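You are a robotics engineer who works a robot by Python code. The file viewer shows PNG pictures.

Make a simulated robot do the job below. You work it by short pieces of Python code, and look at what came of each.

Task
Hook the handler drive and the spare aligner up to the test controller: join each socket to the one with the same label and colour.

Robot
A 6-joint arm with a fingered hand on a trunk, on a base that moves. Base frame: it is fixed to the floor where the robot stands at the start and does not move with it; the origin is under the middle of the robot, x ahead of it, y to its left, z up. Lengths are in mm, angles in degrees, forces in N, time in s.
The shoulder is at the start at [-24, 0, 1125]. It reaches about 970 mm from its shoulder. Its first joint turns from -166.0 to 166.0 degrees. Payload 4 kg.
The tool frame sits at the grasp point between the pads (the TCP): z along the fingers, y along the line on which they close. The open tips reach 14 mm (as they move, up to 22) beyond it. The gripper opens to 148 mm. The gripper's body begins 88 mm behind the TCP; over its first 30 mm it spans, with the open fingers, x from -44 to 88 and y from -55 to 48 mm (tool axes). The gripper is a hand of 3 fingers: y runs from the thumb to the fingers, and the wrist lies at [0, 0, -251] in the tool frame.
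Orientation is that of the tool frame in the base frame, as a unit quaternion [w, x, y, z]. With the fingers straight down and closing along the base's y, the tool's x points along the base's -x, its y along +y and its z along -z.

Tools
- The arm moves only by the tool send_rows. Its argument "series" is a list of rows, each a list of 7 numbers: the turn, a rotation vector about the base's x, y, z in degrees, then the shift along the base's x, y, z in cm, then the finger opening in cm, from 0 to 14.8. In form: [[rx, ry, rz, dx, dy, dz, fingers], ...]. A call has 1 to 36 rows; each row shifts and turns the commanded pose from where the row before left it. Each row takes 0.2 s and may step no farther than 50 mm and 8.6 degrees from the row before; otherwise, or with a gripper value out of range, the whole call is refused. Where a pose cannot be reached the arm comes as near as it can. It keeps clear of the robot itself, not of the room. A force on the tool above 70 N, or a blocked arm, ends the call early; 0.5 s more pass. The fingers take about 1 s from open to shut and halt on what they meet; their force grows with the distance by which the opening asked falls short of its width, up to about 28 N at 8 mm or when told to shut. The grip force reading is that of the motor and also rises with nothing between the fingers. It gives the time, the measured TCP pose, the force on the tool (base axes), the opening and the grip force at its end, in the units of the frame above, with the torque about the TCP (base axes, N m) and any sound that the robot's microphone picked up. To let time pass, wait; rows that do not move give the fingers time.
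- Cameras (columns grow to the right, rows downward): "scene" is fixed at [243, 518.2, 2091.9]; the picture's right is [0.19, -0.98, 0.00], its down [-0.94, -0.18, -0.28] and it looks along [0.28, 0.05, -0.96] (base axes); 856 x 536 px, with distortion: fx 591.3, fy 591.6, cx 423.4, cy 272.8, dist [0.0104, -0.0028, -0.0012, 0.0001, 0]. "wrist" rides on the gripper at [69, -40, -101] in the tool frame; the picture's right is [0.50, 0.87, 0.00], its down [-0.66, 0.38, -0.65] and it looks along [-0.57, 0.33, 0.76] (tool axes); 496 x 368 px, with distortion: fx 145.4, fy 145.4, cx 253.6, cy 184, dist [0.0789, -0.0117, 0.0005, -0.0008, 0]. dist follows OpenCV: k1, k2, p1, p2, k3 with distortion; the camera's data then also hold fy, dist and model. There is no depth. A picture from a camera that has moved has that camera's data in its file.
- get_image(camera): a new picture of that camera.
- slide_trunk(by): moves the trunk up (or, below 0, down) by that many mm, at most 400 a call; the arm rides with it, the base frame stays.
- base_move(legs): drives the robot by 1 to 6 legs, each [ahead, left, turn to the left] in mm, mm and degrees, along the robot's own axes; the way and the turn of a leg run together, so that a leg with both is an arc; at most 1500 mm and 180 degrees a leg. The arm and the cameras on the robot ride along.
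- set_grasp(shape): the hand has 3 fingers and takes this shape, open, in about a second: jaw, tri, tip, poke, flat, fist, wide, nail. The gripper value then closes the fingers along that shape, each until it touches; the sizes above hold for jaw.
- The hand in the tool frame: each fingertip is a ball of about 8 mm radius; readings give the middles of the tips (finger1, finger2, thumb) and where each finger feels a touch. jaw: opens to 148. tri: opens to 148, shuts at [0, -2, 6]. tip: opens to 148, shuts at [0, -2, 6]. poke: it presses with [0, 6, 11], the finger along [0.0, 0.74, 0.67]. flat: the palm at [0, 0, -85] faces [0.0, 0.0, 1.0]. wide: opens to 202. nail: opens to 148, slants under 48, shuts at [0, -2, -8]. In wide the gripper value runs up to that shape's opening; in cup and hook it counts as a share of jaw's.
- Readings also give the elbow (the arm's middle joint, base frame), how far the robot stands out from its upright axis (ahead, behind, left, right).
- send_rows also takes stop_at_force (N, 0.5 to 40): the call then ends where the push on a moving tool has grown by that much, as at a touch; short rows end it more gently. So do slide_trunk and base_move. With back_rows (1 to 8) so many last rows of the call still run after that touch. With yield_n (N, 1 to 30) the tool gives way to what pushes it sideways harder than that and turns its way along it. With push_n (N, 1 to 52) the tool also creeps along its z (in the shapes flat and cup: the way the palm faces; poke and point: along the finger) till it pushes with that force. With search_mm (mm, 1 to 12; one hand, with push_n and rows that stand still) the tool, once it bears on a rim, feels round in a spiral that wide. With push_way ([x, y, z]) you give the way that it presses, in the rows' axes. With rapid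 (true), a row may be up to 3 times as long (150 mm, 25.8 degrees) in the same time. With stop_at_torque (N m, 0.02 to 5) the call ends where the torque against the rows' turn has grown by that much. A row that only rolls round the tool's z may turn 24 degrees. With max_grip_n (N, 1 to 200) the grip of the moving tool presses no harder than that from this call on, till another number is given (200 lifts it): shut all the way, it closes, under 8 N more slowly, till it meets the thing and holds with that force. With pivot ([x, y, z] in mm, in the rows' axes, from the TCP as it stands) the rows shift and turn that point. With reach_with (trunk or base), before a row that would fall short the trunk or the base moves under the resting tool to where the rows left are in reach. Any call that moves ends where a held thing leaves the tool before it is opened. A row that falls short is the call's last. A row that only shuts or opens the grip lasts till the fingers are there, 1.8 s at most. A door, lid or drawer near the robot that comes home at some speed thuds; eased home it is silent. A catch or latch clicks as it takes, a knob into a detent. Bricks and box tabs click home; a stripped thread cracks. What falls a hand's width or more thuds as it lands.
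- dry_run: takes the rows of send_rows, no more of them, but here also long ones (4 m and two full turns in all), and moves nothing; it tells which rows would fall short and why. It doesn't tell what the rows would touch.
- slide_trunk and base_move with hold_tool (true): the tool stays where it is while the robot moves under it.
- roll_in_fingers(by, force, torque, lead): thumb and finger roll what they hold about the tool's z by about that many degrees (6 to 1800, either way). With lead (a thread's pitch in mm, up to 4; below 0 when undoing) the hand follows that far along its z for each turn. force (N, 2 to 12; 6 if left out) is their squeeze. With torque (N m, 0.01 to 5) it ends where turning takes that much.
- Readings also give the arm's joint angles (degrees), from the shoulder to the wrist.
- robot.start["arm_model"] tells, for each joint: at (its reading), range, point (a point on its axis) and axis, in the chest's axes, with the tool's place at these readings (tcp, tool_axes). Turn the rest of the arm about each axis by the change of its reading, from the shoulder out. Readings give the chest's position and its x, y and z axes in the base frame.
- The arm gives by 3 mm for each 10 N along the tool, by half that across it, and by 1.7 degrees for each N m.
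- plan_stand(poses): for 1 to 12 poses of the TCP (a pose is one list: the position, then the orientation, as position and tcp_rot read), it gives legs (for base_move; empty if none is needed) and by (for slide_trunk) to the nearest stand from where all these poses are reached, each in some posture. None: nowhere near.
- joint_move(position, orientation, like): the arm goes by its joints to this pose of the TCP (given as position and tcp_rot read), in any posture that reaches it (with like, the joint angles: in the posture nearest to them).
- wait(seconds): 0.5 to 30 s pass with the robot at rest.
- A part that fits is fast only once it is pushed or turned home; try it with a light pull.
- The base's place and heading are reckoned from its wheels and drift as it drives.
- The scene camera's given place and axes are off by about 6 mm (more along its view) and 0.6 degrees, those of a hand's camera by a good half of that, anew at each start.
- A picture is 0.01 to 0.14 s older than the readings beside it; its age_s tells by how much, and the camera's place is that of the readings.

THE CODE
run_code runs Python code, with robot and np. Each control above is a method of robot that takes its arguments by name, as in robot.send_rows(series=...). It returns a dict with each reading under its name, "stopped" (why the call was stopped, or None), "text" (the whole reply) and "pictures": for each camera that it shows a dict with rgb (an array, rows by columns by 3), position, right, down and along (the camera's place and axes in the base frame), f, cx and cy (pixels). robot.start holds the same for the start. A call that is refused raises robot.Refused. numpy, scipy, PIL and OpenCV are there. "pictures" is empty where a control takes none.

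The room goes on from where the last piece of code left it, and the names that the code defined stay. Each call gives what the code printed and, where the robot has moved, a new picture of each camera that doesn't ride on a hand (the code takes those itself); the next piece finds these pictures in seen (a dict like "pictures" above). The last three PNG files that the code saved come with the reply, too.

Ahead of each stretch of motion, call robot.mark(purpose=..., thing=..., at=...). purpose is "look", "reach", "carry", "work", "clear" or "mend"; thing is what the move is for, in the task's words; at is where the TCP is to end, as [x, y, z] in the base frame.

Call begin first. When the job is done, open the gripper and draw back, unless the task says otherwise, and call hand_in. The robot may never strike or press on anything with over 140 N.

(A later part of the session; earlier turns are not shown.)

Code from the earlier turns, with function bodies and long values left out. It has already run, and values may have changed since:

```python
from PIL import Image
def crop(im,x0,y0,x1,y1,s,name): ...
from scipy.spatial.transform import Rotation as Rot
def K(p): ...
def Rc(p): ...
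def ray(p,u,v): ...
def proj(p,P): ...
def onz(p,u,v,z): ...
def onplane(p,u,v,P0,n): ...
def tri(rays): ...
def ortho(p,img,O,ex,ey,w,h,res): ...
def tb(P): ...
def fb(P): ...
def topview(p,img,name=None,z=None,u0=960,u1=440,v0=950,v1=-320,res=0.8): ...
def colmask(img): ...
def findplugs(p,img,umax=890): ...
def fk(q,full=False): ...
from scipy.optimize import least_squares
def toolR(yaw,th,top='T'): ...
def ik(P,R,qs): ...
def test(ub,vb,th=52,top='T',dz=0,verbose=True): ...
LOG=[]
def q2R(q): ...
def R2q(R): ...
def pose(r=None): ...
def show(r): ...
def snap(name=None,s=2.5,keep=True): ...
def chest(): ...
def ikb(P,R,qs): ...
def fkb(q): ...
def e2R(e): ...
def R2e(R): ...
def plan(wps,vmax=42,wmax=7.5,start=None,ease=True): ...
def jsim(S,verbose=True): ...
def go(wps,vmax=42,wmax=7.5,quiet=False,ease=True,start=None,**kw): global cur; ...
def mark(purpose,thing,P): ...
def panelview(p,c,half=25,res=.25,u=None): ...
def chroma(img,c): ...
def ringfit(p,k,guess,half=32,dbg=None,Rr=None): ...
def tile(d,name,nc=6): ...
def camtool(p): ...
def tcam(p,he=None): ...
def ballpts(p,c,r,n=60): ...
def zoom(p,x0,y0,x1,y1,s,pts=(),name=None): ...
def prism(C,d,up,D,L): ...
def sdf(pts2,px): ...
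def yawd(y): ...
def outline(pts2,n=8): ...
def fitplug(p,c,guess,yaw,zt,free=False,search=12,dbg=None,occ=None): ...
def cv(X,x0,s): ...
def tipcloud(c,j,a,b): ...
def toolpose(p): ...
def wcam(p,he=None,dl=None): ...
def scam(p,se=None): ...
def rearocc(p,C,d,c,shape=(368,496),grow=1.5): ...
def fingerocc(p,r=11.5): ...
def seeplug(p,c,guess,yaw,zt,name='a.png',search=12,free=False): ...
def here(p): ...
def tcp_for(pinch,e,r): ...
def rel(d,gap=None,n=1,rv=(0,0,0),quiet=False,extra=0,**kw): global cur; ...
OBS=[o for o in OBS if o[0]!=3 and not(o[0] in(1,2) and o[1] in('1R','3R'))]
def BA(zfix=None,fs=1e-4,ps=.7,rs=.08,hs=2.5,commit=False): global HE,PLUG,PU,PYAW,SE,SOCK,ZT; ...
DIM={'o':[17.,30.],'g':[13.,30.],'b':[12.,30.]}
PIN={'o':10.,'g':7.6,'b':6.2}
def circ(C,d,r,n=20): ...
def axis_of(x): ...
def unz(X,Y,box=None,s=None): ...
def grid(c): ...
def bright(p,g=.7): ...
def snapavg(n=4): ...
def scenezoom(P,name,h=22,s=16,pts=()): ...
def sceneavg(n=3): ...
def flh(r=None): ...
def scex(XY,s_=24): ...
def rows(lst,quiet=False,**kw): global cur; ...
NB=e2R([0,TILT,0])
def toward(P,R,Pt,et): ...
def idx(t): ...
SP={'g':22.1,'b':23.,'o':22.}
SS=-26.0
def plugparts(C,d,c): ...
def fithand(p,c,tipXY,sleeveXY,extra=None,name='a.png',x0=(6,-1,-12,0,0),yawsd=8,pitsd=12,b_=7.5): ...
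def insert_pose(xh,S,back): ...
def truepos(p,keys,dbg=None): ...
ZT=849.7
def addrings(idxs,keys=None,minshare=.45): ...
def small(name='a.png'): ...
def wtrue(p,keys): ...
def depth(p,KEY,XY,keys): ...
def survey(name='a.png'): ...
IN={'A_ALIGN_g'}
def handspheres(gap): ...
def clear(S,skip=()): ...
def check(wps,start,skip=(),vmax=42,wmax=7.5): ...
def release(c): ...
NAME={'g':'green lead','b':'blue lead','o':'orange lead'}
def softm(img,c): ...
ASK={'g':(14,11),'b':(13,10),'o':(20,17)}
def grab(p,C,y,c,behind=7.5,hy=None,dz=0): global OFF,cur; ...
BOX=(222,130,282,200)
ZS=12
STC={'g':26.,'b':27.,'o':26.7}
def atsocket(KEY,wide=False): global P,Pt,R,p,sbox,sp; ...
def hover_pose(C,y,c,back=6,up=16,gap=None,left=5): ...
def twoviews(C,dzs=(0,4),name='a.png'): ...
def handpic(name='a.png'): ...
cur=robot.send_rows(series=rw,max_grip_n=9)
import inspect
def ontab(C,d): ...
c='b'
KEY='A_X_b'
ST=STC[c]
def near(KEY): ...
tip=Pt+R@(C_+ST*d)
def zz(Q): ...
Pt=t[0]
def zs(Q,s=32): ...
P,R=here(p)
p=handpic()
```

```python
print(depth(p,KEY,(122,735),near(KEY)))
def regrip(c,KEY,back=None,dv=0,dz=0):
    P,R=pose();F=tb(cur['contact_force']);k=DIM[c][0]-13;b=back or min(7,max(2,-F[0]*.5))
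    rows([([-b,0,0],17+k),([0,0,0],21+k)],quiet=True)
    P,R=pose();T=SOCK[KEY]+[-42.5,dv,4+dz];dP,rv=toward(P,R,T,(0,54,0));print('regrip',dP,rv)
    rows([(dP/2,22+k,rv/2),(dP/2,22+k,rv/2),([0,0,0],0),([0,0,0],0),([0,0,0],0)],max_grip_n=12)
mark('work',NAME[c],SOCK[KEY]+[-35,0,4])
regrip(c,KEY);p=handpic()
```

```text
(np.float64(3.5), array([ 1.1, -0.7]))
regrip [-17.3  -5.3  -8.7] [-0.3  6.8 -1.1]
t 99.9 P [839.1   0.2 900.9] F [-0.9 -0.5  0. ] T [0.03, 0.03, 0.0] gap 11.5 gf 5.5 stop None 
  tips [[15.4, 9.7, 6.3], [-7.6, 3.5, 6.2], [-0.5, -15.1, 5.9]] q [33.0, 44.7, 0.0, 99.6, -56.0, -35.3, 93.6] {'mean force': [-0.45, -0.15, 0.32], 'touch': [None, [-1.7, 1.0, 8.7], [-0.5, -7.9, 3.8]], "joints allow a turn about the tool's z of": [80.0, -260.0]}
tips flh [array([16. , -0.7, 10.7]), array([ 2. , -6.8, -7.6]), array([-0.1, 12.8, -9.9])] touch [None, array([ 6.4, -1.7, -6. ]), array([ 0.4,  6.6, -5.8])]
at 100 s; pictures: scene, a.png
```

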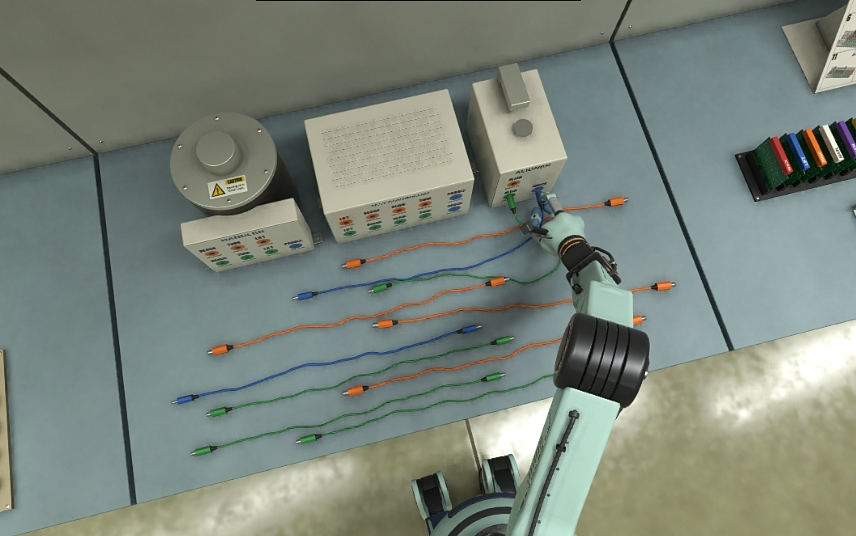

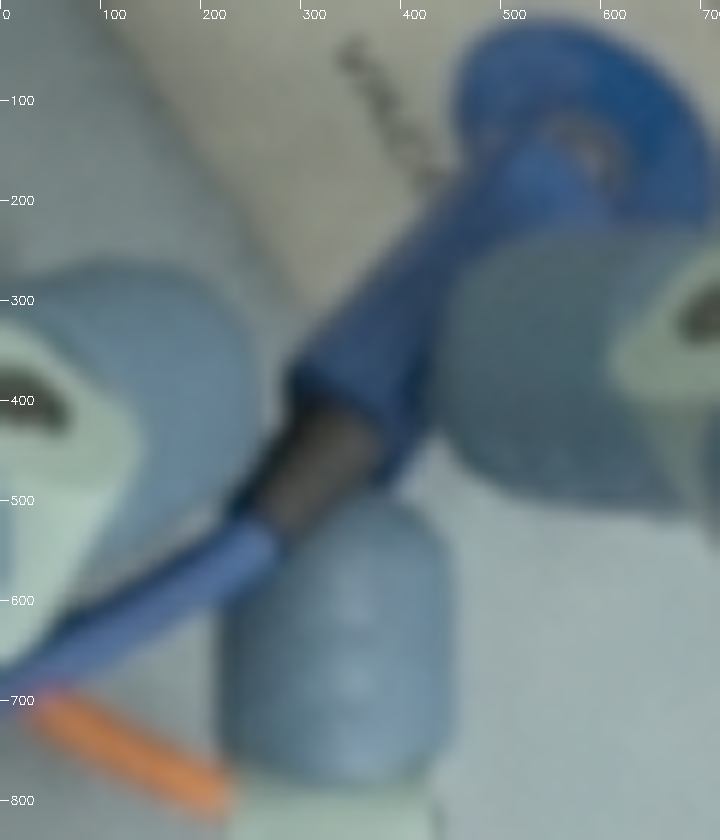

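```python
rows([([0,0,0],0)]+[([2,0,0],0)]*8,stop_at_force=22)
p=handpic();print(cur.get('heard'))
```

```text
t 102.0 P [849.   -3.4 904.2] F [-18.6  -1.3   6. ] T [0.01, -0.12, 0.0] gap 11.5 gf 12.4 stop None 
  tips [[12.8, 5.7, 3.9], [-7.4, 2.6, 5.2], [-0.1, -12.4, 6.2]] q [32.6, 45.6, 0.0, 97.1, -57.3, -34.3, 95.7] {'touch': [[12.2, 3.1, 13.1], [-2.6, 0.2, 6.2], [0.2, -8.8, 4.9]], "joints allow a turn about the tool's z of": [70.0, -270.0], 'heard': 'snap'}
tips flh [array([11.5,  1.5,  8.8]), array([ 1.1, -6. , -7.2]), array([ 1.2, 10.7, -8.8])] touch [array([17.8,  3.4,  1.8]), array([ 3.7, -1.5, -5.4]), array([ 1.4,  7.7, -6.3])]
snap
at 102 s; pictures: scene, a.png
```

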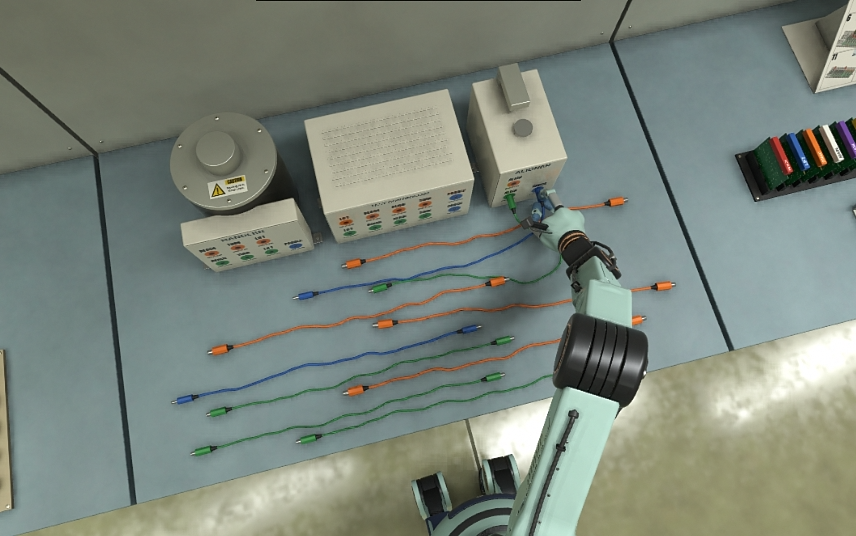

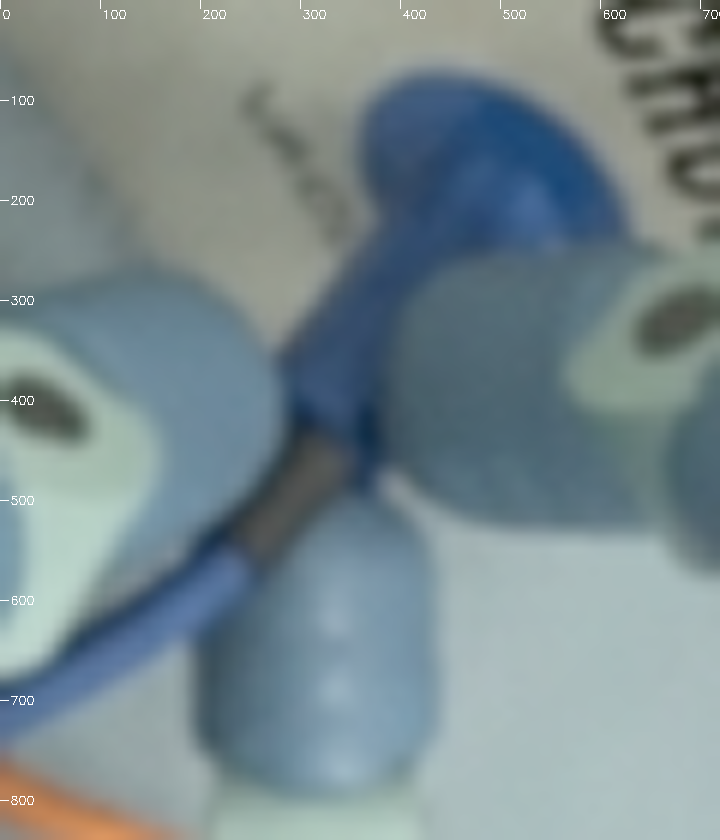

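```python
print(depth(p,KEY,(237,553),near(KEY)))
IN.add('A_X_b')
t=tcam(p);print(NB@t['position'],SS)
```

```text
(np.float64(-0.6), array([-0.1,  0.1]))
[-59.9  66.4  97.2] -26.0
at 102 s; pictures: none, as the robot has not moved
```

```python
BELOW={'b':3.2,'g':2.7,'o':0.7}
def fith(p,c,tipXY,sleeveXY,extra=None,name=None,tips=None,below=None,sdb=.7,quiet=False):
    t=tcam(p);a=unz(*tipXY);b=unz(*sleeveXY)
    tips=np.array(p['state']['fingertips'] if tips is None else tips);m=NB@(tips[1]+tips[2])/2;bl=BELOW[c] if below is None else below
    def f(x):
        C,d=axis_of(x);o=[(proj(t,C+d*(SP[c]+x[5]))[0]-a)/.35,(proj(t,C+d*SS)[0]-b)/.4]
        dn=NB@d;ax=x[:3]+dn*((m-x[:3])@dn)
        o.append([(m-ax)[1]/.8,((m-ax)[2]-bl)/sdb,x[3]/8,x[4]/12,x[5]/1.])
        if extra: o.append(extra(C,d))
        return np.concatenate(o)
    s=least_squares(f,np.array([10,-1,-12,0,0,0.]));x=s.x;C,d=axis_of(x);dn=NB@d;ax=x[:3]+dn*((m-x[:3])@dn)
    if not quiet: print('centre',x[:3],'yaw,pitch',x[3:5],'dSP',x[5].round(1),'tip',NB@(C+ST*d),'pair-axis',m-ax,'from rear',(15+(m-x[:3])@dn).round(1),'res',s.fun)
    if name: Image.fromarray(grid(zoom(bright(p),*BOX,ZS,np.vstack([outline(proj(t,q),2) for q in plugparts(C,d,c)])))).save(name)
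    return x[:5]
ST=26
T0=[[5.9,4.1,3.2],[-11.7,8.1,5.5],[0.4,-12.9,4.7]]
for sp_ in (23.7,22.9,22.1,21):
    SP['b']=sp_;fith(p,'b',(450,266),(181,675),tips=T0)
print(PIN,len(LOG))
```

```text
centre [ 11.5  -2.2 -12. ] yaw,pitch [-1.1 -7.6] dSP -0.1 tip [ 37.3  -2.7 -15.5] pair-axis [0.4 1.2 2.6] from rear 3.4 res [-0.2 -0.2 -0.5 -0.3  1.6 -0.9 -0.1 -0.6 -0.1]
centre [ 11.7  -2.1 -11.9] yaw,pitch [-0.5 -6.6] dSP -0.1 tip [ 37.5  -2.3 -14.9] pair-axis [0.3 1.2 2.6] from rear 3.3 res [-0.2 -0.2 -0.5 -0.3  1.6 -0.9 -0.1 -0.6 -0.1]
centre [ 11.9  -1.9 -11.7] yaw,pitch [ 0.2 -5.6] dSP -0.1 tip [ 37.7  -1.9 -14.2] pair-axis [0.2 1.2 2.6] from rear 3.2 res [-0.2 -0.2 -0.5 -0.3  1.5 -0.9  0.  -0.5 -0.1]
centre [ 12.1  -1.7 -11.4] yaw,pitch [ 1.2 -4.1] dSP -0.0 tip [ 38.   -1.2 -13.2] pair-axis [0.2 1.2 2.6] from rear 3.1 res [-0.2 -0.1 -0.5 -0.3  1.5 -0.9  0.2 -0.3 -0. ]
{'o': 10.0, 'g': 7.6, 'b': 6.2} 59
at 102 s; pictures: none, as the robot has not moved
```

```python
SP.update({'b':23.5,'g':22.4,'o':22.0});STC.update({'b':26.,'g':26.,'o':26.5})
p=snapavg();crop(bright(p)['rgb'] if isinstance(bright(p),dict) else bright(p),0,0,496,368,2.5,'w.png')
s=sceneavg();Image.fromarray(zoom(bright(s),420,150,660,330,5)).save('b.png')
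topview(s,s['rgb'],'s.png',z=ZT+7,u0=1050,u1=440,v0=400,v1=-750)
```

```text
at 102 s; pictures: w.png, b.png, s.png
```

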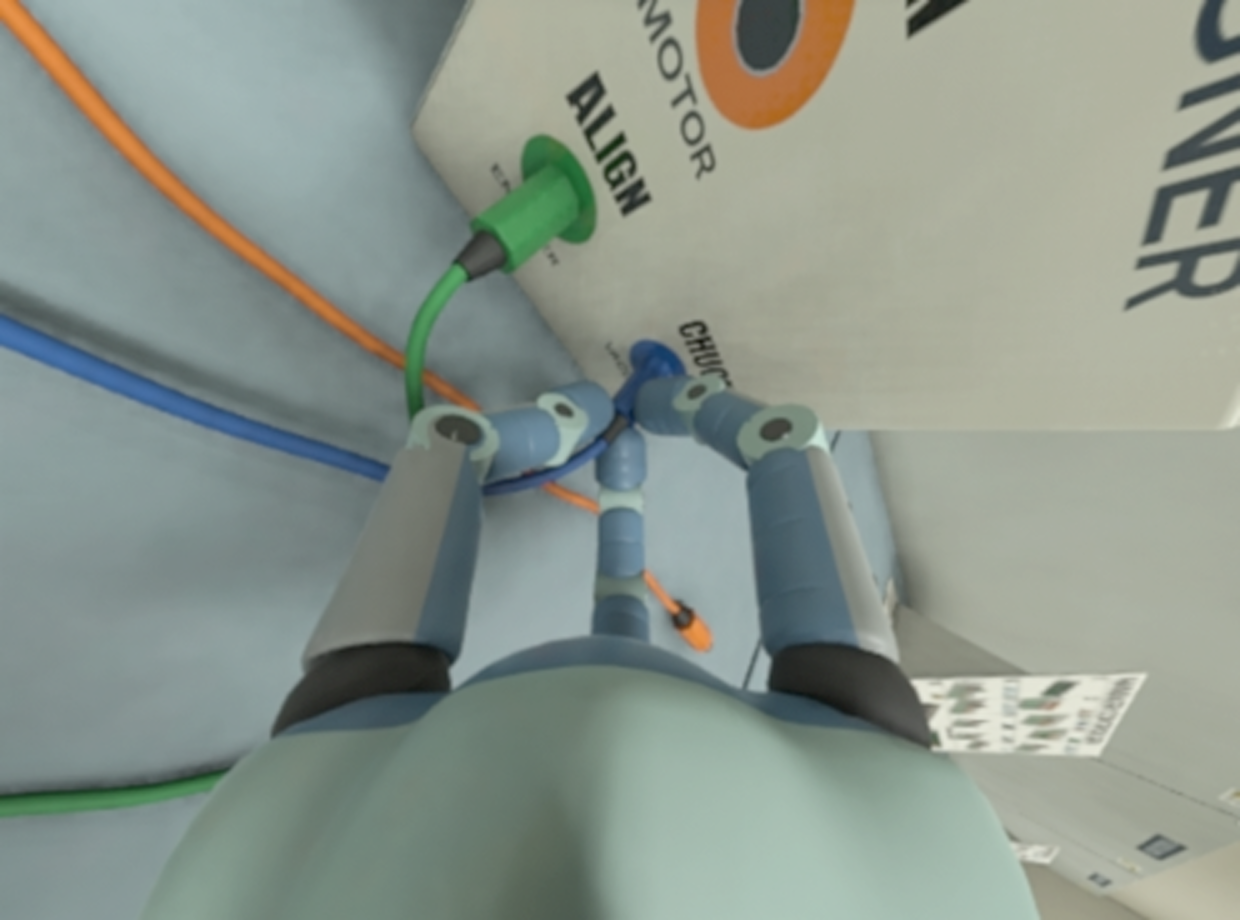

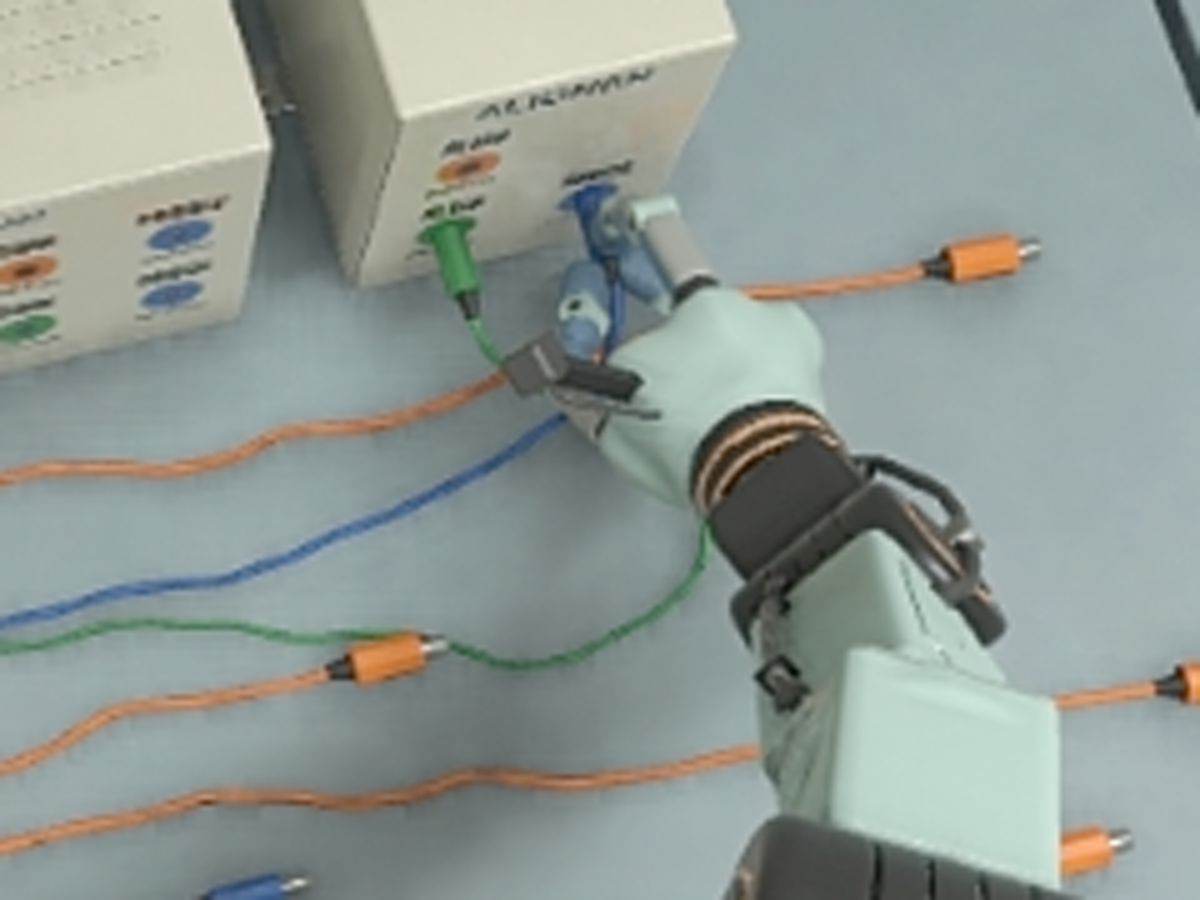

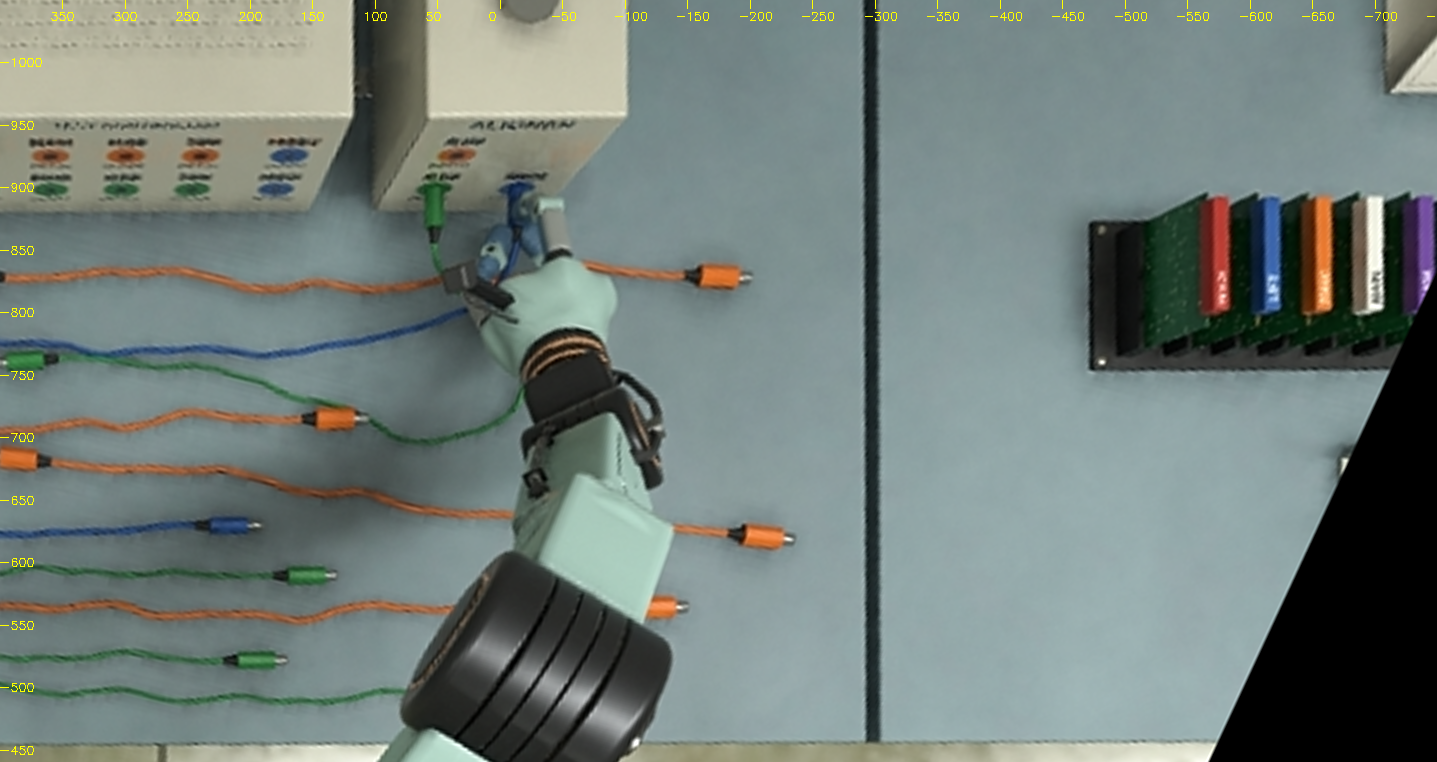

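```python
def fith(p,c,tipXY,sleeveXY,extra=None,name=None,tips=None,below=None,sdb=.7,quiet=False):
    t=tcam(p);a=unz(*tipXY);b=unz(*sleeveXY)
    tips=np.array(p['state']['fingertips'] if tips is None else tips);m=NB@(tips[1]+tips[2])/2;bl=BELOW[c] if below is None else below
    def f(x):
        C,d=axis_of(x);o=[(proj(t,C+d*(SP[c]+x[5]))[0]-a)/.35,(proj(t,C+d*SS)[0]-b)/.4]
        dn=NB@d;ax=x[:3]+dn*((m-x[:3])@dn)
        o.append([((m-ax)[1]-1.)/.8,((m-ax)[2]-bl)/sdb,x[3]/8,x[4]/12,x[5]/1.])
        if extra: o.append(extra(C,d))
        return np.concatenate(o)
    s=least_squares(f,np.array([10,-1,-12,0,0,0.]));x=s.x;C,d=axis_of(x);dn=NB@d;ax=x[:3]+dn*((m-x[:3])@dn)
    if not quiet: print('centre',x[:3],'yaw,pitch',x[3:5],'dSP',x[5].round(1),'tip',NB@(C+ST*d),'pair-axis',m-ax,'from rear',(15+(m-x[:3])@dn).round(1),'res',s.fun)
    if name: Image.fromarray(grid(zoom(bright(p),*BOX,ZS,np.vstack([outline(proj(t,q),2) for q in plugparts(C,d,c)])))).save(name)
    return x[:5]
fith(p,'b',(450,266),(181,675),tips=T0)
C,y,_,r=fitplug(s,'o',PLUG['1L'][:2],90,ZT);print(C,y,r,PLUG['1L'])
for hy in (90,85,80):
    Ph,eh,gh=hover_pose(C,hy,'o')
    S_=np.array([np.r_[Ph,eh,gh],np.r_[Ph+[5,5,-16],eh,gh]]);print(hy,Ph,clear(S_))
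```

```text
centre [ 11.8  -2.5 -12.3] yaw,pitch [-0.8 -7.2] dSP -0.1 tip [ 37.6  -2.8 -15.6] pair-axis [0.4 1.6 2.9] from rear 3.1 res [-0.1 -0.1 -0.3 -0.1  0.7 -0.4 -0.1 -0.6 -0.1]
[827.9 422.5 858.2] 88.5198598157691 0.11961261450092134 [827.9 420.2 858.2]
90 [823.5 410.5 887.8] {'panel': -10, 'table': -1, 'plugs': 130}
85 [822.4 410.9 887.8] {'panel': 4, 'table': -1, 'plugs': 131}
80 [821.5 411.4 887.8] {'panel': 9, 'table': -1, 'plugs': 136}
at 102 s; pictures: none, as the robot has not moved
```

```python
st=release('b');print(st[0])
c='o';ST=STC[c];KEY='A_ALIGN_o';C0=np.array([828,421,858.2])
Ph,eh,gh=hover_pose(C0,82,c,up=18,left=3)
wps=[(st[0]+[-16,0,14],(0,54,0),26),((775,70,965),(15,52,1),32),((785,300,935),(65,52,2),32),(Ph,eh,gh,.8)]
j,cl=check(wps,st,skip=('A_X_b',))
if j[0]<25 and cl['panel']>4:
    mark('reach',NAME[c],Ph);go(wps,start=st)
    p=snapavg();C,y=seeplug(p,c,C0,88.5,ZT);crop(p['rgb'],0,0,496,368,2,'w.png')
```

```text
[848.4  -2.6 902.2]
15 rows; joint step,err,min q5,q 9.0 0.0 35.0 [   7.   54.   77. -116.  -64.  111.] {'panel': 10, 'table': 17, 'plugs': 19}
t 106.8 P [824.3 410.9 889. ] F [0.7 0.6 0.3] T [0.02, -0.01, -0.02] gap 30.8 gf 0.1 stop None 
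  tips [[21.3, 11.7, 6.4], [-20.8, 11.9, 6.2], [0.5, -24.7, 6.0]] q [6.7, 53.5, 0.0, 77.3, -116.3, -63.7, 110.7] {"joints allow a turn about the tool's z of": [60.0, -280.0]}
plug [828.8 424.4 858.2] 88.5 [] 0.054
at 107 s; pictures: scene, a.png, w.png
```

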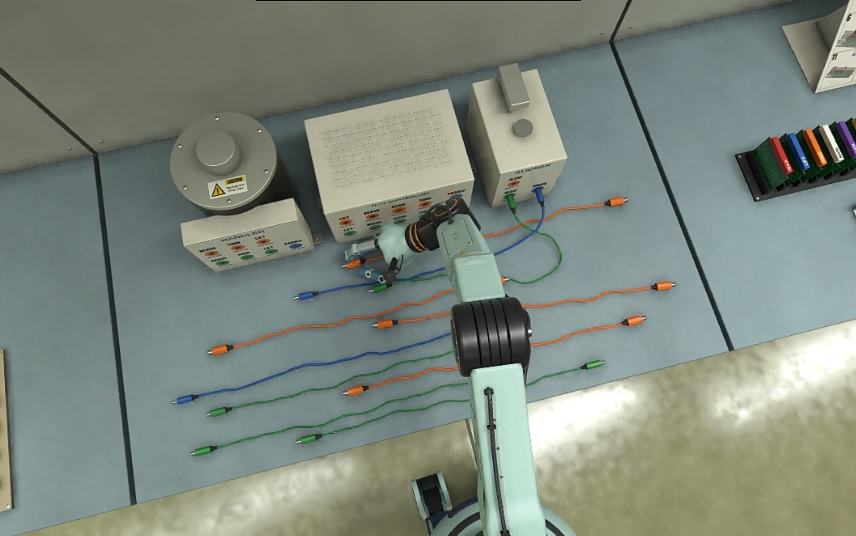

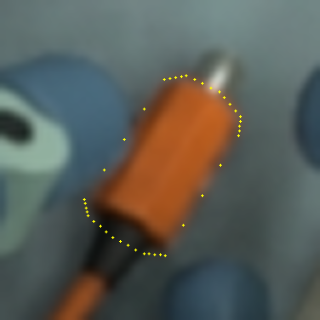

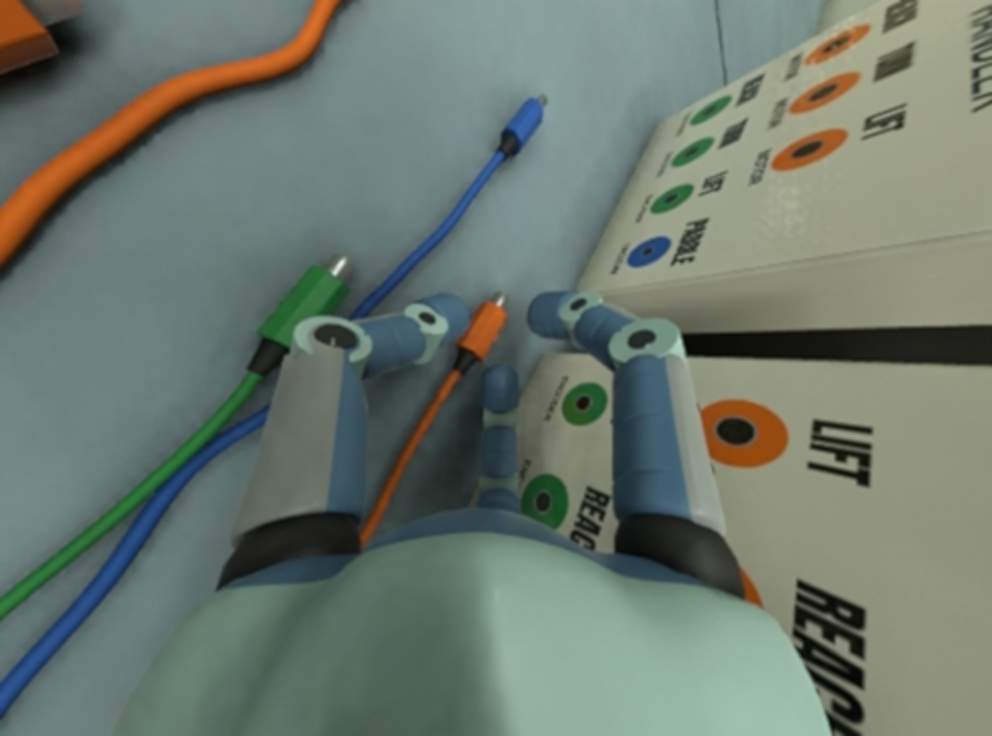

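```python
import time
t0=time.time();old={k:v.copy() for k,v in SOCK.items()}
print(addrings([len(LOG)-1]),[o[1] for o in OBS if o[0]==len(LOG)-1])
_=BA(zfix=849.7,commit=True,ps=.55,rs=.1);print(time.time()-t0)
print({k:(SOCK[k]-old[k]).round(1).tolist() for k in SOCK})
print(truepos(p,['C_LIFT_o','C_LIFT_g','C_REACH_g','H_PADDLE_b','H_LIFT_o']))
C,y=seeplug(p,c,C0,88.5,ZT);seeplug(p,c,C0,88.5,ZT,free=True,name='b.png')
```

```text
7 ['H_TURN_o', 'H_LIFT_o', 'H_TURN_g', 'H_LIFT_g', 'H_PADDLE_b', 'C_LIFT_g', 'C_REACH_g']
cost 48.6 HE [0.43, 3.1, -5.5, 0.02, 0.31, -0.11] SE [-4.02, -6.83, -8.79, 0.0, 0.51, 0.09] tip,f% [9.1 0. ] ZT,PU,yaw [849.66, 883.34, 0.1] lo,hi 963.3 898.6 
    [[-0.1, -0.1, -0.0, -0.0, 0.0, -0.1], [0.2, 0.6, 0.2, 0.0, -0.0, -0.0], [-0.3, 0.6, -0.1, 0.0, 0.0, 0.0], [-0.1, -0.4, 0.1, -0.0, 0.0, 0.0], [0.2, 0.2, 0.2, -0.0, 0.0, -0.0], [-0.0, 0.2, 0.2, 0.0, -0.0, 0.0], [-0.2, -0.1, -0.3, -0.0, -0.0, 0.0], [-0.0, 0.3, 0.1, -0.0, -0.0, 0.0], [0.1, 0.3, 0.2, 0.0, 0.0, 0.0], [-0.3, 0.0, -0.8, -0.0, 0.0, 0.0], [0.3, -0.5, -0.1, -0.0, -0.0, -0.0], [-0.3, -0.1, 0.1, -0.0, 0.0, -0.0], [-0.1, 0.1, 0.7, 0.0, -0.0, -0.0], [0.4, 0.0, 0.1, 0.0, 0.0, -0.0], [-0.2, 0.1, -1.0, 0.0, 0.0, -0.0], [-0.0, 0.4, 0.3, -0.0, 0.0, 0.0], [0.5, 0.3, 0.3, -0.0, -0.0, 0.0], [0.3, -0.1, 0.6, 0.0, -0.0, -0.0], [-0.3, 0.0, -0.3, -0.0, -0.0, 0.0], [-0.7, -0.2, 0.1, -0.0, -0.0, 0.0], [0.2, -0.9, -0.2, 0.0, 0.0, -0.0], [0.1, 0.2, -0.3, -0.0, -0.0, 0.0], [0.1, 0.0, 0.7, -0.0, 0.0, -0.0], [-0.1, -0.5, -0.4, -0.0, -0.0, -0.0], [0.1, -0.6, -0.2, -0.0, -0.0, -0.0]]
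20.608909606933594
{'H_REACH_o': [0.8, 1.3, 0.2], 'H_TURN_o': [0.8, 1.2, 0.2], 'H_LIFT_o': [0.7, 1.0, 0.2], 'H_REACH_g': [0.8, 1.3, 0.1], 'H_TURN_g': [0.8, 1.2, 0.1], 'H_LIFT_g': [0.7, 1.0, 0.1], 'H_PADDLE_b': [0.6, 0.8, 0.1], 'C_LIFT_o': [0.5, 1.0, 0.2], 'C_REACH_o': [0.4, 1.0, 0.2], 'C_ALIGN_o': [0.3, 0.5, 0.2], 'C_TURN_o': [0.3, 0.4, 0.2], 'C_PADDLE_b': [0.2, 0.3, 0.2], 'C_LIFT_g': [0.5, 1.0, 0.1], 'C_REACH_g': [0.4, 1.0, 0.1], 'C_ALIGN_g': [0.3, 0.4, 0.1], 'C_TURN_g': [0.3, 0.4, 0.1], 'C_X_b': [0.2, 0.3, 0.1], 'A_ALIGN_o': [0.0, 0.0, 0.2], 'A_ALIGN_g': [0.0, 0.0, 0.1], 'A_X_b': [-0.0, -0.1, 0.1]}
(array([824.1, 410. , 888.2]), array([-0.2, -0.7, -0.2]), ['C_LIFT_g', 'C_REACH_g', 'H_PADDLE_b', 'H_LIFT_o'], array([ 0.1,  0.1,  0. ,  0.3,  0.2, -0.3, -0.3, -0.1]))
plug [828.8 424.5 858.2] 88.2 [] 0.055
plug [829.2 426.4 858.2] 89.9 [16.2 26.9] 0.037
at 107 s; pictures: a.png, b.png
```

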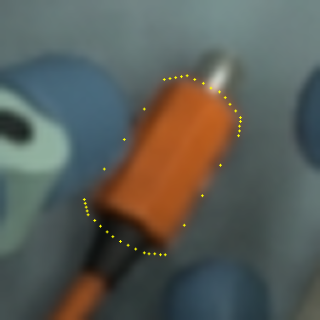

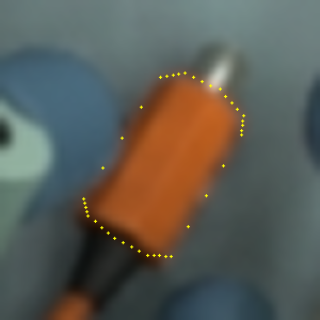

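```python
st=grab(p,np.array([828.9,424,858.2]),89,c,hy=83)
p=handpic()
```

```text
t 108.9 P [828.4 415.1 867.4] F [-0.1  0.   4.5] T [0.01, 0.05, 0.02] gap 18.9 gf 1.4 stop None 
  tips [[12.2, 6.9, 4.0], [-14.2, 10.4, 4.8], [0.3, -15.0, 4.8]] q [6.3, 57.0, 0.0, 74.0, -116.2, -64.6, 110.5] {'touch': [None, [-13.6, 6.3, 7.8], [-3.3, -14.3, 11.2]], "joints allow a turn about the tool's z of": [60.0, -280.0]}
tips flh [array([11.6,  0.1,  8.8]), array([ -0.4, -16.1,  -8.6]), array([-0.5, 13.1, -8.7])] touch [None, array([  1. , -12.3, -11.6]), array([  2.9,  10.7, -14.7])]
at 109 s; pictures: scene, a.png
```

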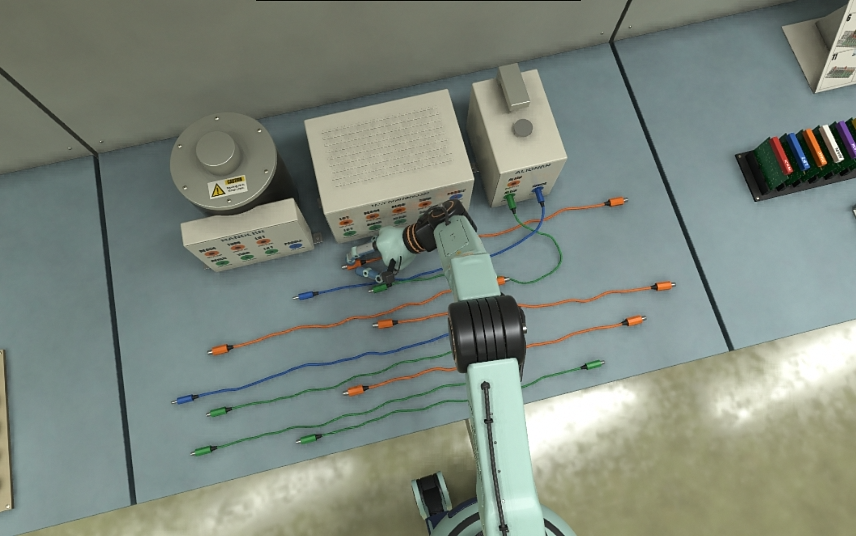

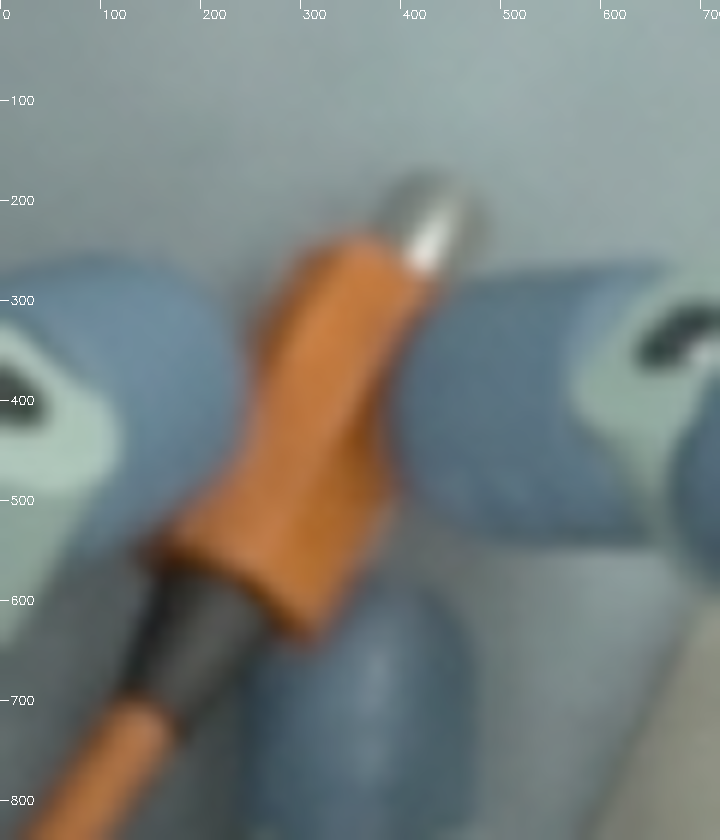

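```python
rows([([0,0,0],16.9),([0,0,0],16.9)],max_grip_n=10)
p=handpic()
```

```text
t 109.8 P [828.3 415.2 867. ] F [-1.2  0.1  3.9] T [0.06, 0.01, 0.01] gap 18.6 gf 7.3 stop None 
  tips [[8.0, 5.1, 2.3], [-13.4, 8.7, 5.7], [0.3, -15.0, 4.8]] q [6.3, 57.1, 0.0, 74.0, -116.2, -64.6, 110.5] {'mean force': [-0.65, -0.23, 4.03], 'touch': [[4.5, 4.3, 12.1], [-10.0, 4.3, 5.0], [-2.3, -10.9, 7.1]], "joints allow a turn about the tool's z of": [60.0, -280.0]}
tips flh [array([ 7.5, -0.4,  6.2]), array([  0.2, -14.2,  -9.2]), array([-0.5, 13.1, -8.7])] touch [array([13.3, -1.5, -2.5]), array([ 0.1, -8.7, -8.2]), array([  1.2,   8.3, -10.2])]
at 110 s; pictures: scene, a.png
```

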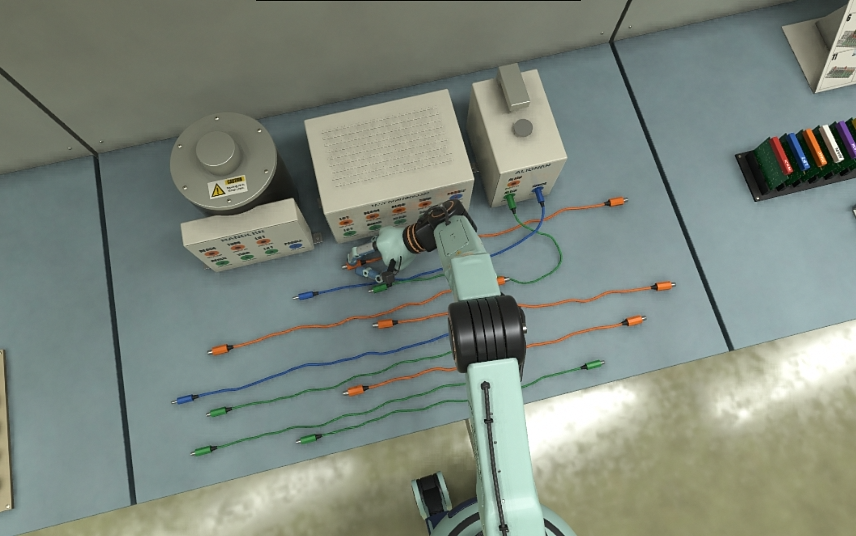

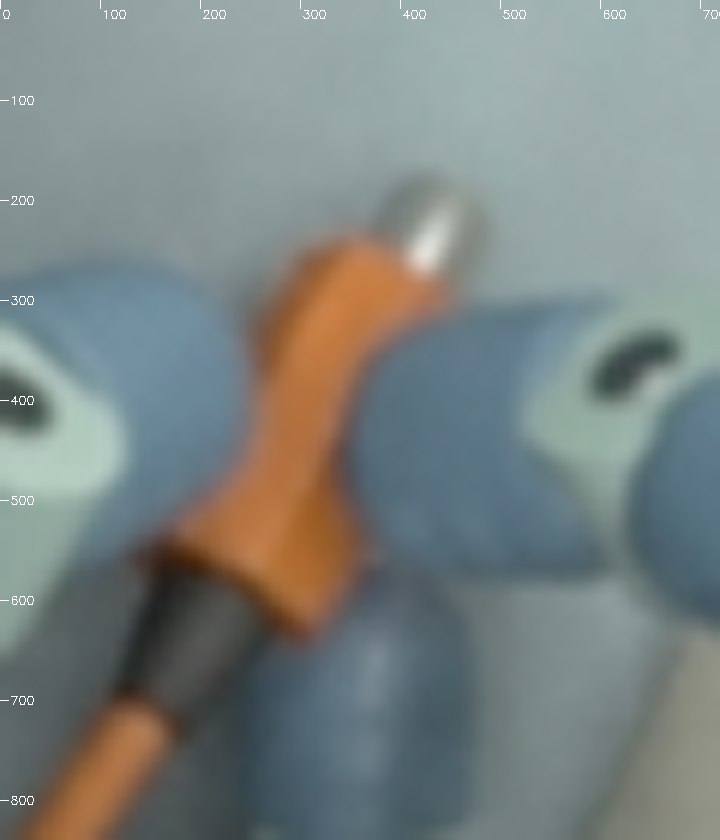

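```python
Ph,Rh=here(p);print(Ph,R2e(Rh))
xh=fith(p,c,(433,228),(150,712),name='a.png')
C_,d=axis_of(xh);print('world',Ph+Rh@C_,Rh@d)
def ontab(C,d):
    Cw=Ph+Rh@C;dw=Rh@d;return [(Cw[2]-ZT-8.3)/.5,dw[2]/.015]
x2=fith(p,c,(433,228),(150,712),extra=ontab,name='b.png')
Pi,ei=insert_pose(x2,SOCK[KEY],7);print(Pi,ei)
wps=[(st[0]+[-8,-2,35],(80,53,2.5),16.9),((790,360,975),(62,53,2),16.9),((790,170,990),(20,54,1),16.9),(Pi+[-20,8,0],ei,16.9),(Pi,ei,16.9,.5)]
check(wps,st,skip=(KEY,))
```

```text
[827.7 416.1 867.3] [83.  53.3  2.7]
centre [ 8.5  0.9 -9.8] yaw,pitch [9.2 2. ] dSP 0.3 tip [34.6  5.1 -8.9] pair-axis [-0.  -0.   1.2] from rear 6.3 res [ 0.2  0.2  0.4  0.1 -1.3  0.7  1.1  0.2  0.3]
world [827.4 424.8 857.5] [-0.  1.  0.]
centre [ 8.2  0.9 -9.7] yaw,pitch [ 7.7 -0.3] dSP 0.9 tip [34.5  4.5 -9.8] pair-axis [ 0.  -0.3  0.7] from rear 6.5 res [ 0.   0.4  0.7 -0.  -1.7 -0.   1.  -0.   0.9 -0.5  0.5]
[842.   63.4 972.9] [-7.7 53.3  0. ]
17 rows; joint step,err,min q5,q 11.0 0.0 25.0 [ 24.  32. 109. -36. -25.  86.] {'panel': 9, 'table': 7, 'plugs': 48}
at 110 s; pictures: a.png, b.png
```

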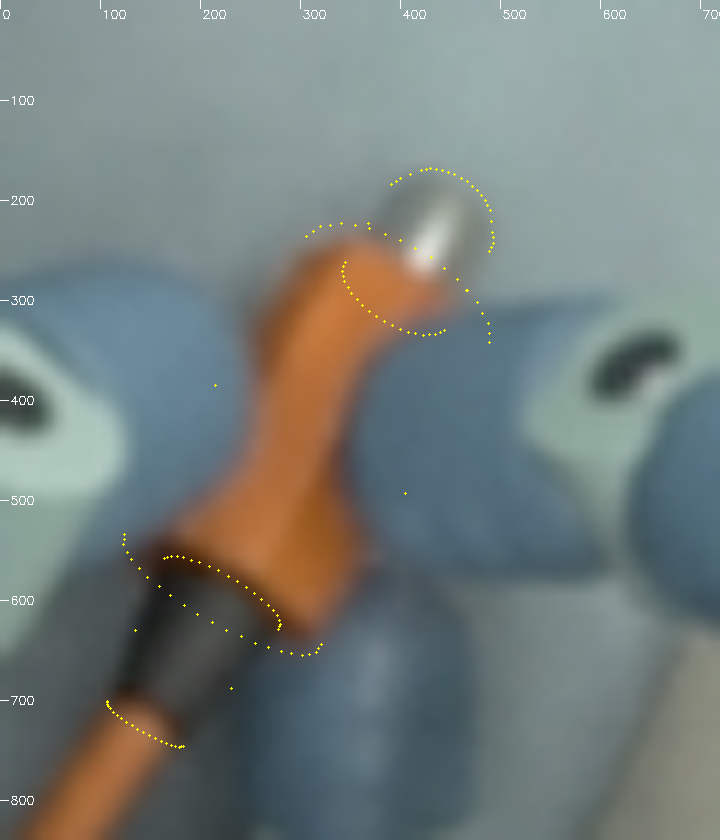

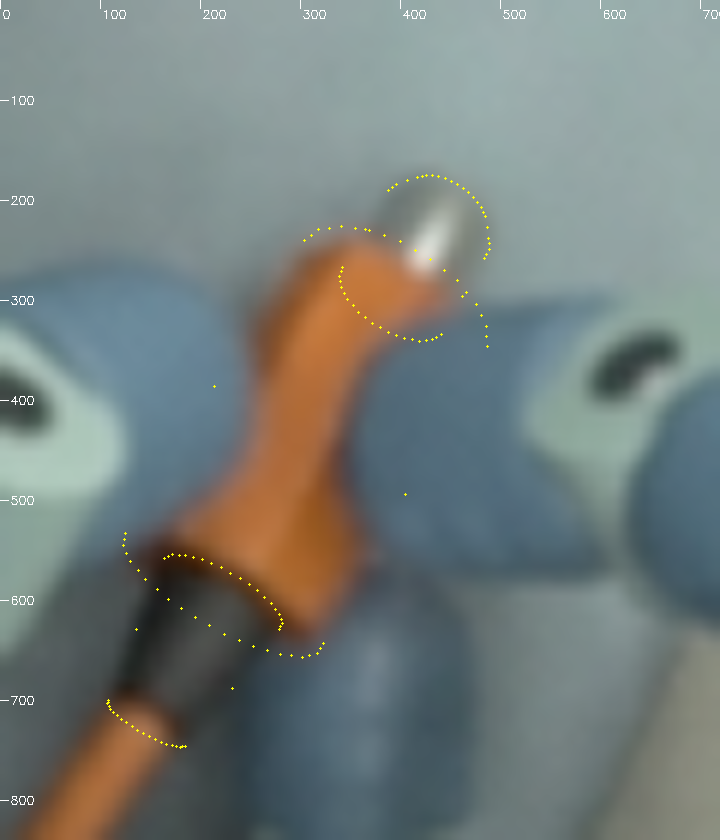

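```python
SP['o']=22.8;ASK['o']=(20,16.9)
src=inspect.getsource(fith).replace('((m-ax)[1]-1.)/.8','((m-ax)[1]-LAT[c])/.9');LAT={'b':1.2,'g':.8,'o':.2};exec(src)
def pinpic(p,name='a.png'): Image.fromarray(grid(zoom(bright(p,.65),*BOX,ZS))).save(name,compress_level=1)
def look(KEY):
    global p,P,R,Pt
    p=handpic();P,R=here(p);ks=sorted(near(KEY),key=lambda k:np.linalg.norm(SOCK[k]-SOCK[KEY]))[:2]
    t=truepos(p,ks);Pt=t[0];print('true',*t)
Pi,ei=insert_pose(x2,SOCK[KEY],5.5)
wps[-2]=(Pi+[-20,8,0],ei,16.9);wps[-1]=(Pi,ei,16.9,.5)
mark('carry',NAME[c],Pi);go(wps,start=st);flh();look(KEY)
```

```text
t 113.7 P [843.1  62.4 970.8] F [-0.2  0.1 -0.7] T [-0.04, 0.01, 0.0] gap 17.6 gf 3.0 stop None 
  tips [[11.0, 6.8, 4.3], [-13.8, 9.0, 7.0], [-0.2, -17.6, 6.3]] q [24.0, 31.9, 0.0, 109.1, -36.0, -25.4, 86.2] {'touch': [None, [-10.7, 3.6, 4.7], [-3.8, -11.5, 5.8]], "joints allow a turn about the tool's z of": [80.0, -260.0]}
tips flh [array([11.2, -0.4,  7.7]), array([  1.1, -14.7, -10.2]), array([ -0.4,  15.1, -11. ])] touch [None, array([-0.7, -8.5, -8.8]), array([ -0.8,   8.1, -10.7])]
true [842.2  62.1 970.8] [-0.1 -0.  -0. ] ['A_ALIGN_o'] [-0.  0.]
at 114 s; pictures: scene, a.png
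```

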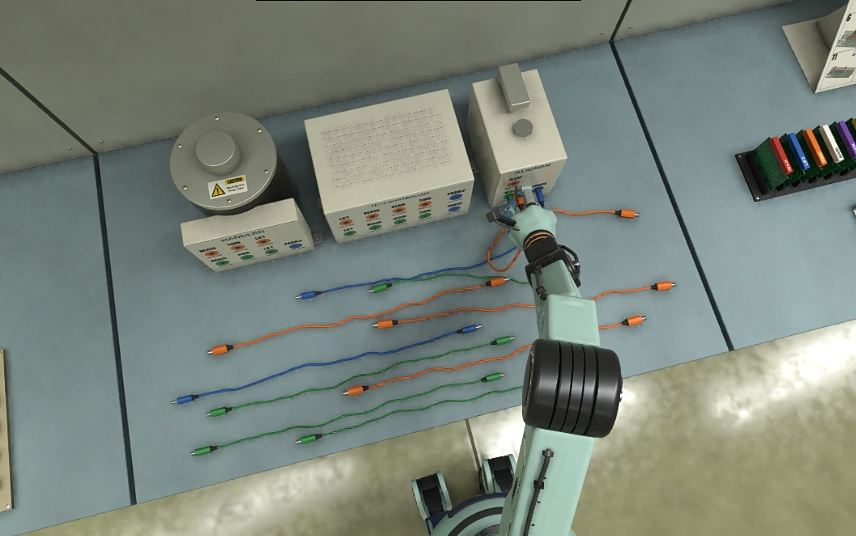

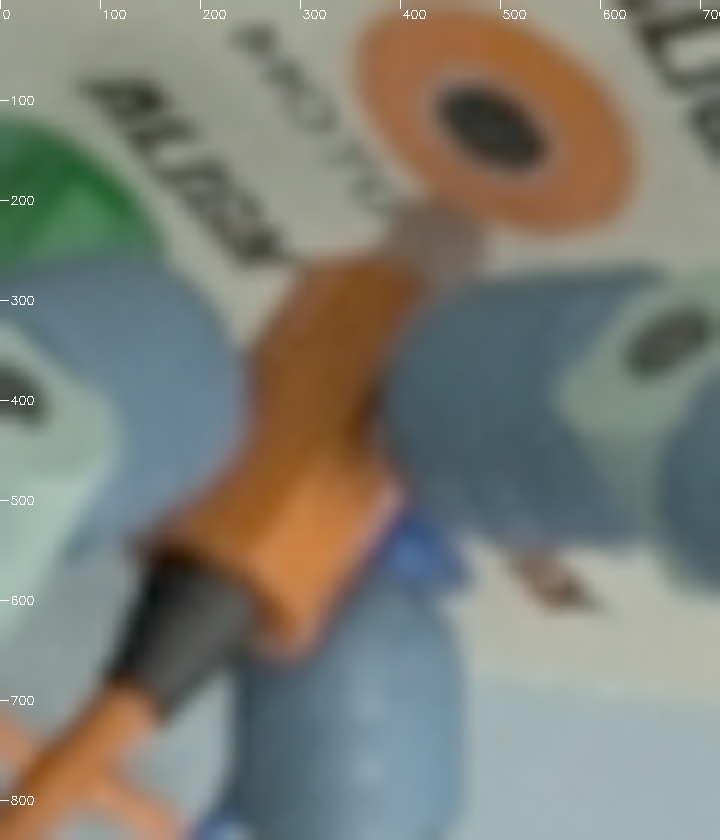

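```python
def aim(tipXY,sleeveXY,back,maxrot=8):
    global xh,C_,d,tip
    xh=fith(p,c,tipXY,sleeveXY);C_,d=axis_of(xh);tip=Pt+R@(C_+ST*d);print('tip-S',tip-SOCK[KEY],'dir',(R@d).round(2).tolist())
    Pi,ei=insert_pose(xh,SOCK[KEY],back);dP,rv=toward(Pt,R,Pi,ei);a=np.linalg.norm(rv)
    if a<2.5: rv=rv*0
    elif a>maxrot: rv=rv*maxrot/a
    R2=Rot.from_rotvec(rv,degrees=True).as_matrix()@R;dP=SOCK[KEY]-[back,0,0]-R2@(C_+ST*d)-Pt
    print('move',dP,rv);return dP,rv
dP,rv=aim((436,245),(140,697),3)
rows([(dP/2,13.9,rv/2),(dP/2,13.9,rv/2)],max_grip_n=9);look(KEY)
```

```text
centre [  8.9   0.3 -11.2] yaw,pitch [ 4.1 -0.7] dSP 0.1 tip [ 35.4   2.1 -11.5] pair-axis [-0.   0.6  0.5] from rear 6.4 res [-0.1 -0.  -0.1 -0.1  0.4 -0.2  0.5 -0.1  0.1]
tip-S [-6.2 -3.8 -3.6] dir [1.0, -0.06, -0.0]
move [3.1 1.5 3.5] [-0.  -0.1  3.7]
t 114.6 P [845.   63.  975.1] F [ 0.7  0.4 -0.6] T [-0.01, -0.0, 0.02] gap 16.3 gf 3.7 stop None 
  tips [[9.2, 5.2, 3.7], [-13.0, 10.4, 6.2], [-0.4, -16.6, 5.8]] q [25.2, 32.0, 0.0, 107.8, -45.2, -26.3, 92.2] {'touch': [None, [-10.6, 3.4, 6.0], [-2.5, -9.6, 5.5]], "joints allow a turn about the tool's z of": [80.0, -260.0]}
tips flh [array([9.3, 0.1, 6.2]), array([  1.3, -15.5,  -8.6]), array([ -0.6,  14.2, -10.4])] touch [None, array([ 0.3, -8.2, -9.6]), array([ 0.2,  7.1, -8.9])]
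true [845.4  63.3 975.5] [0.3 0.3 0. ] ['A_ALIGN_o'] [ 0. -0.]
at 115 s; pictures: scene, a.png
```

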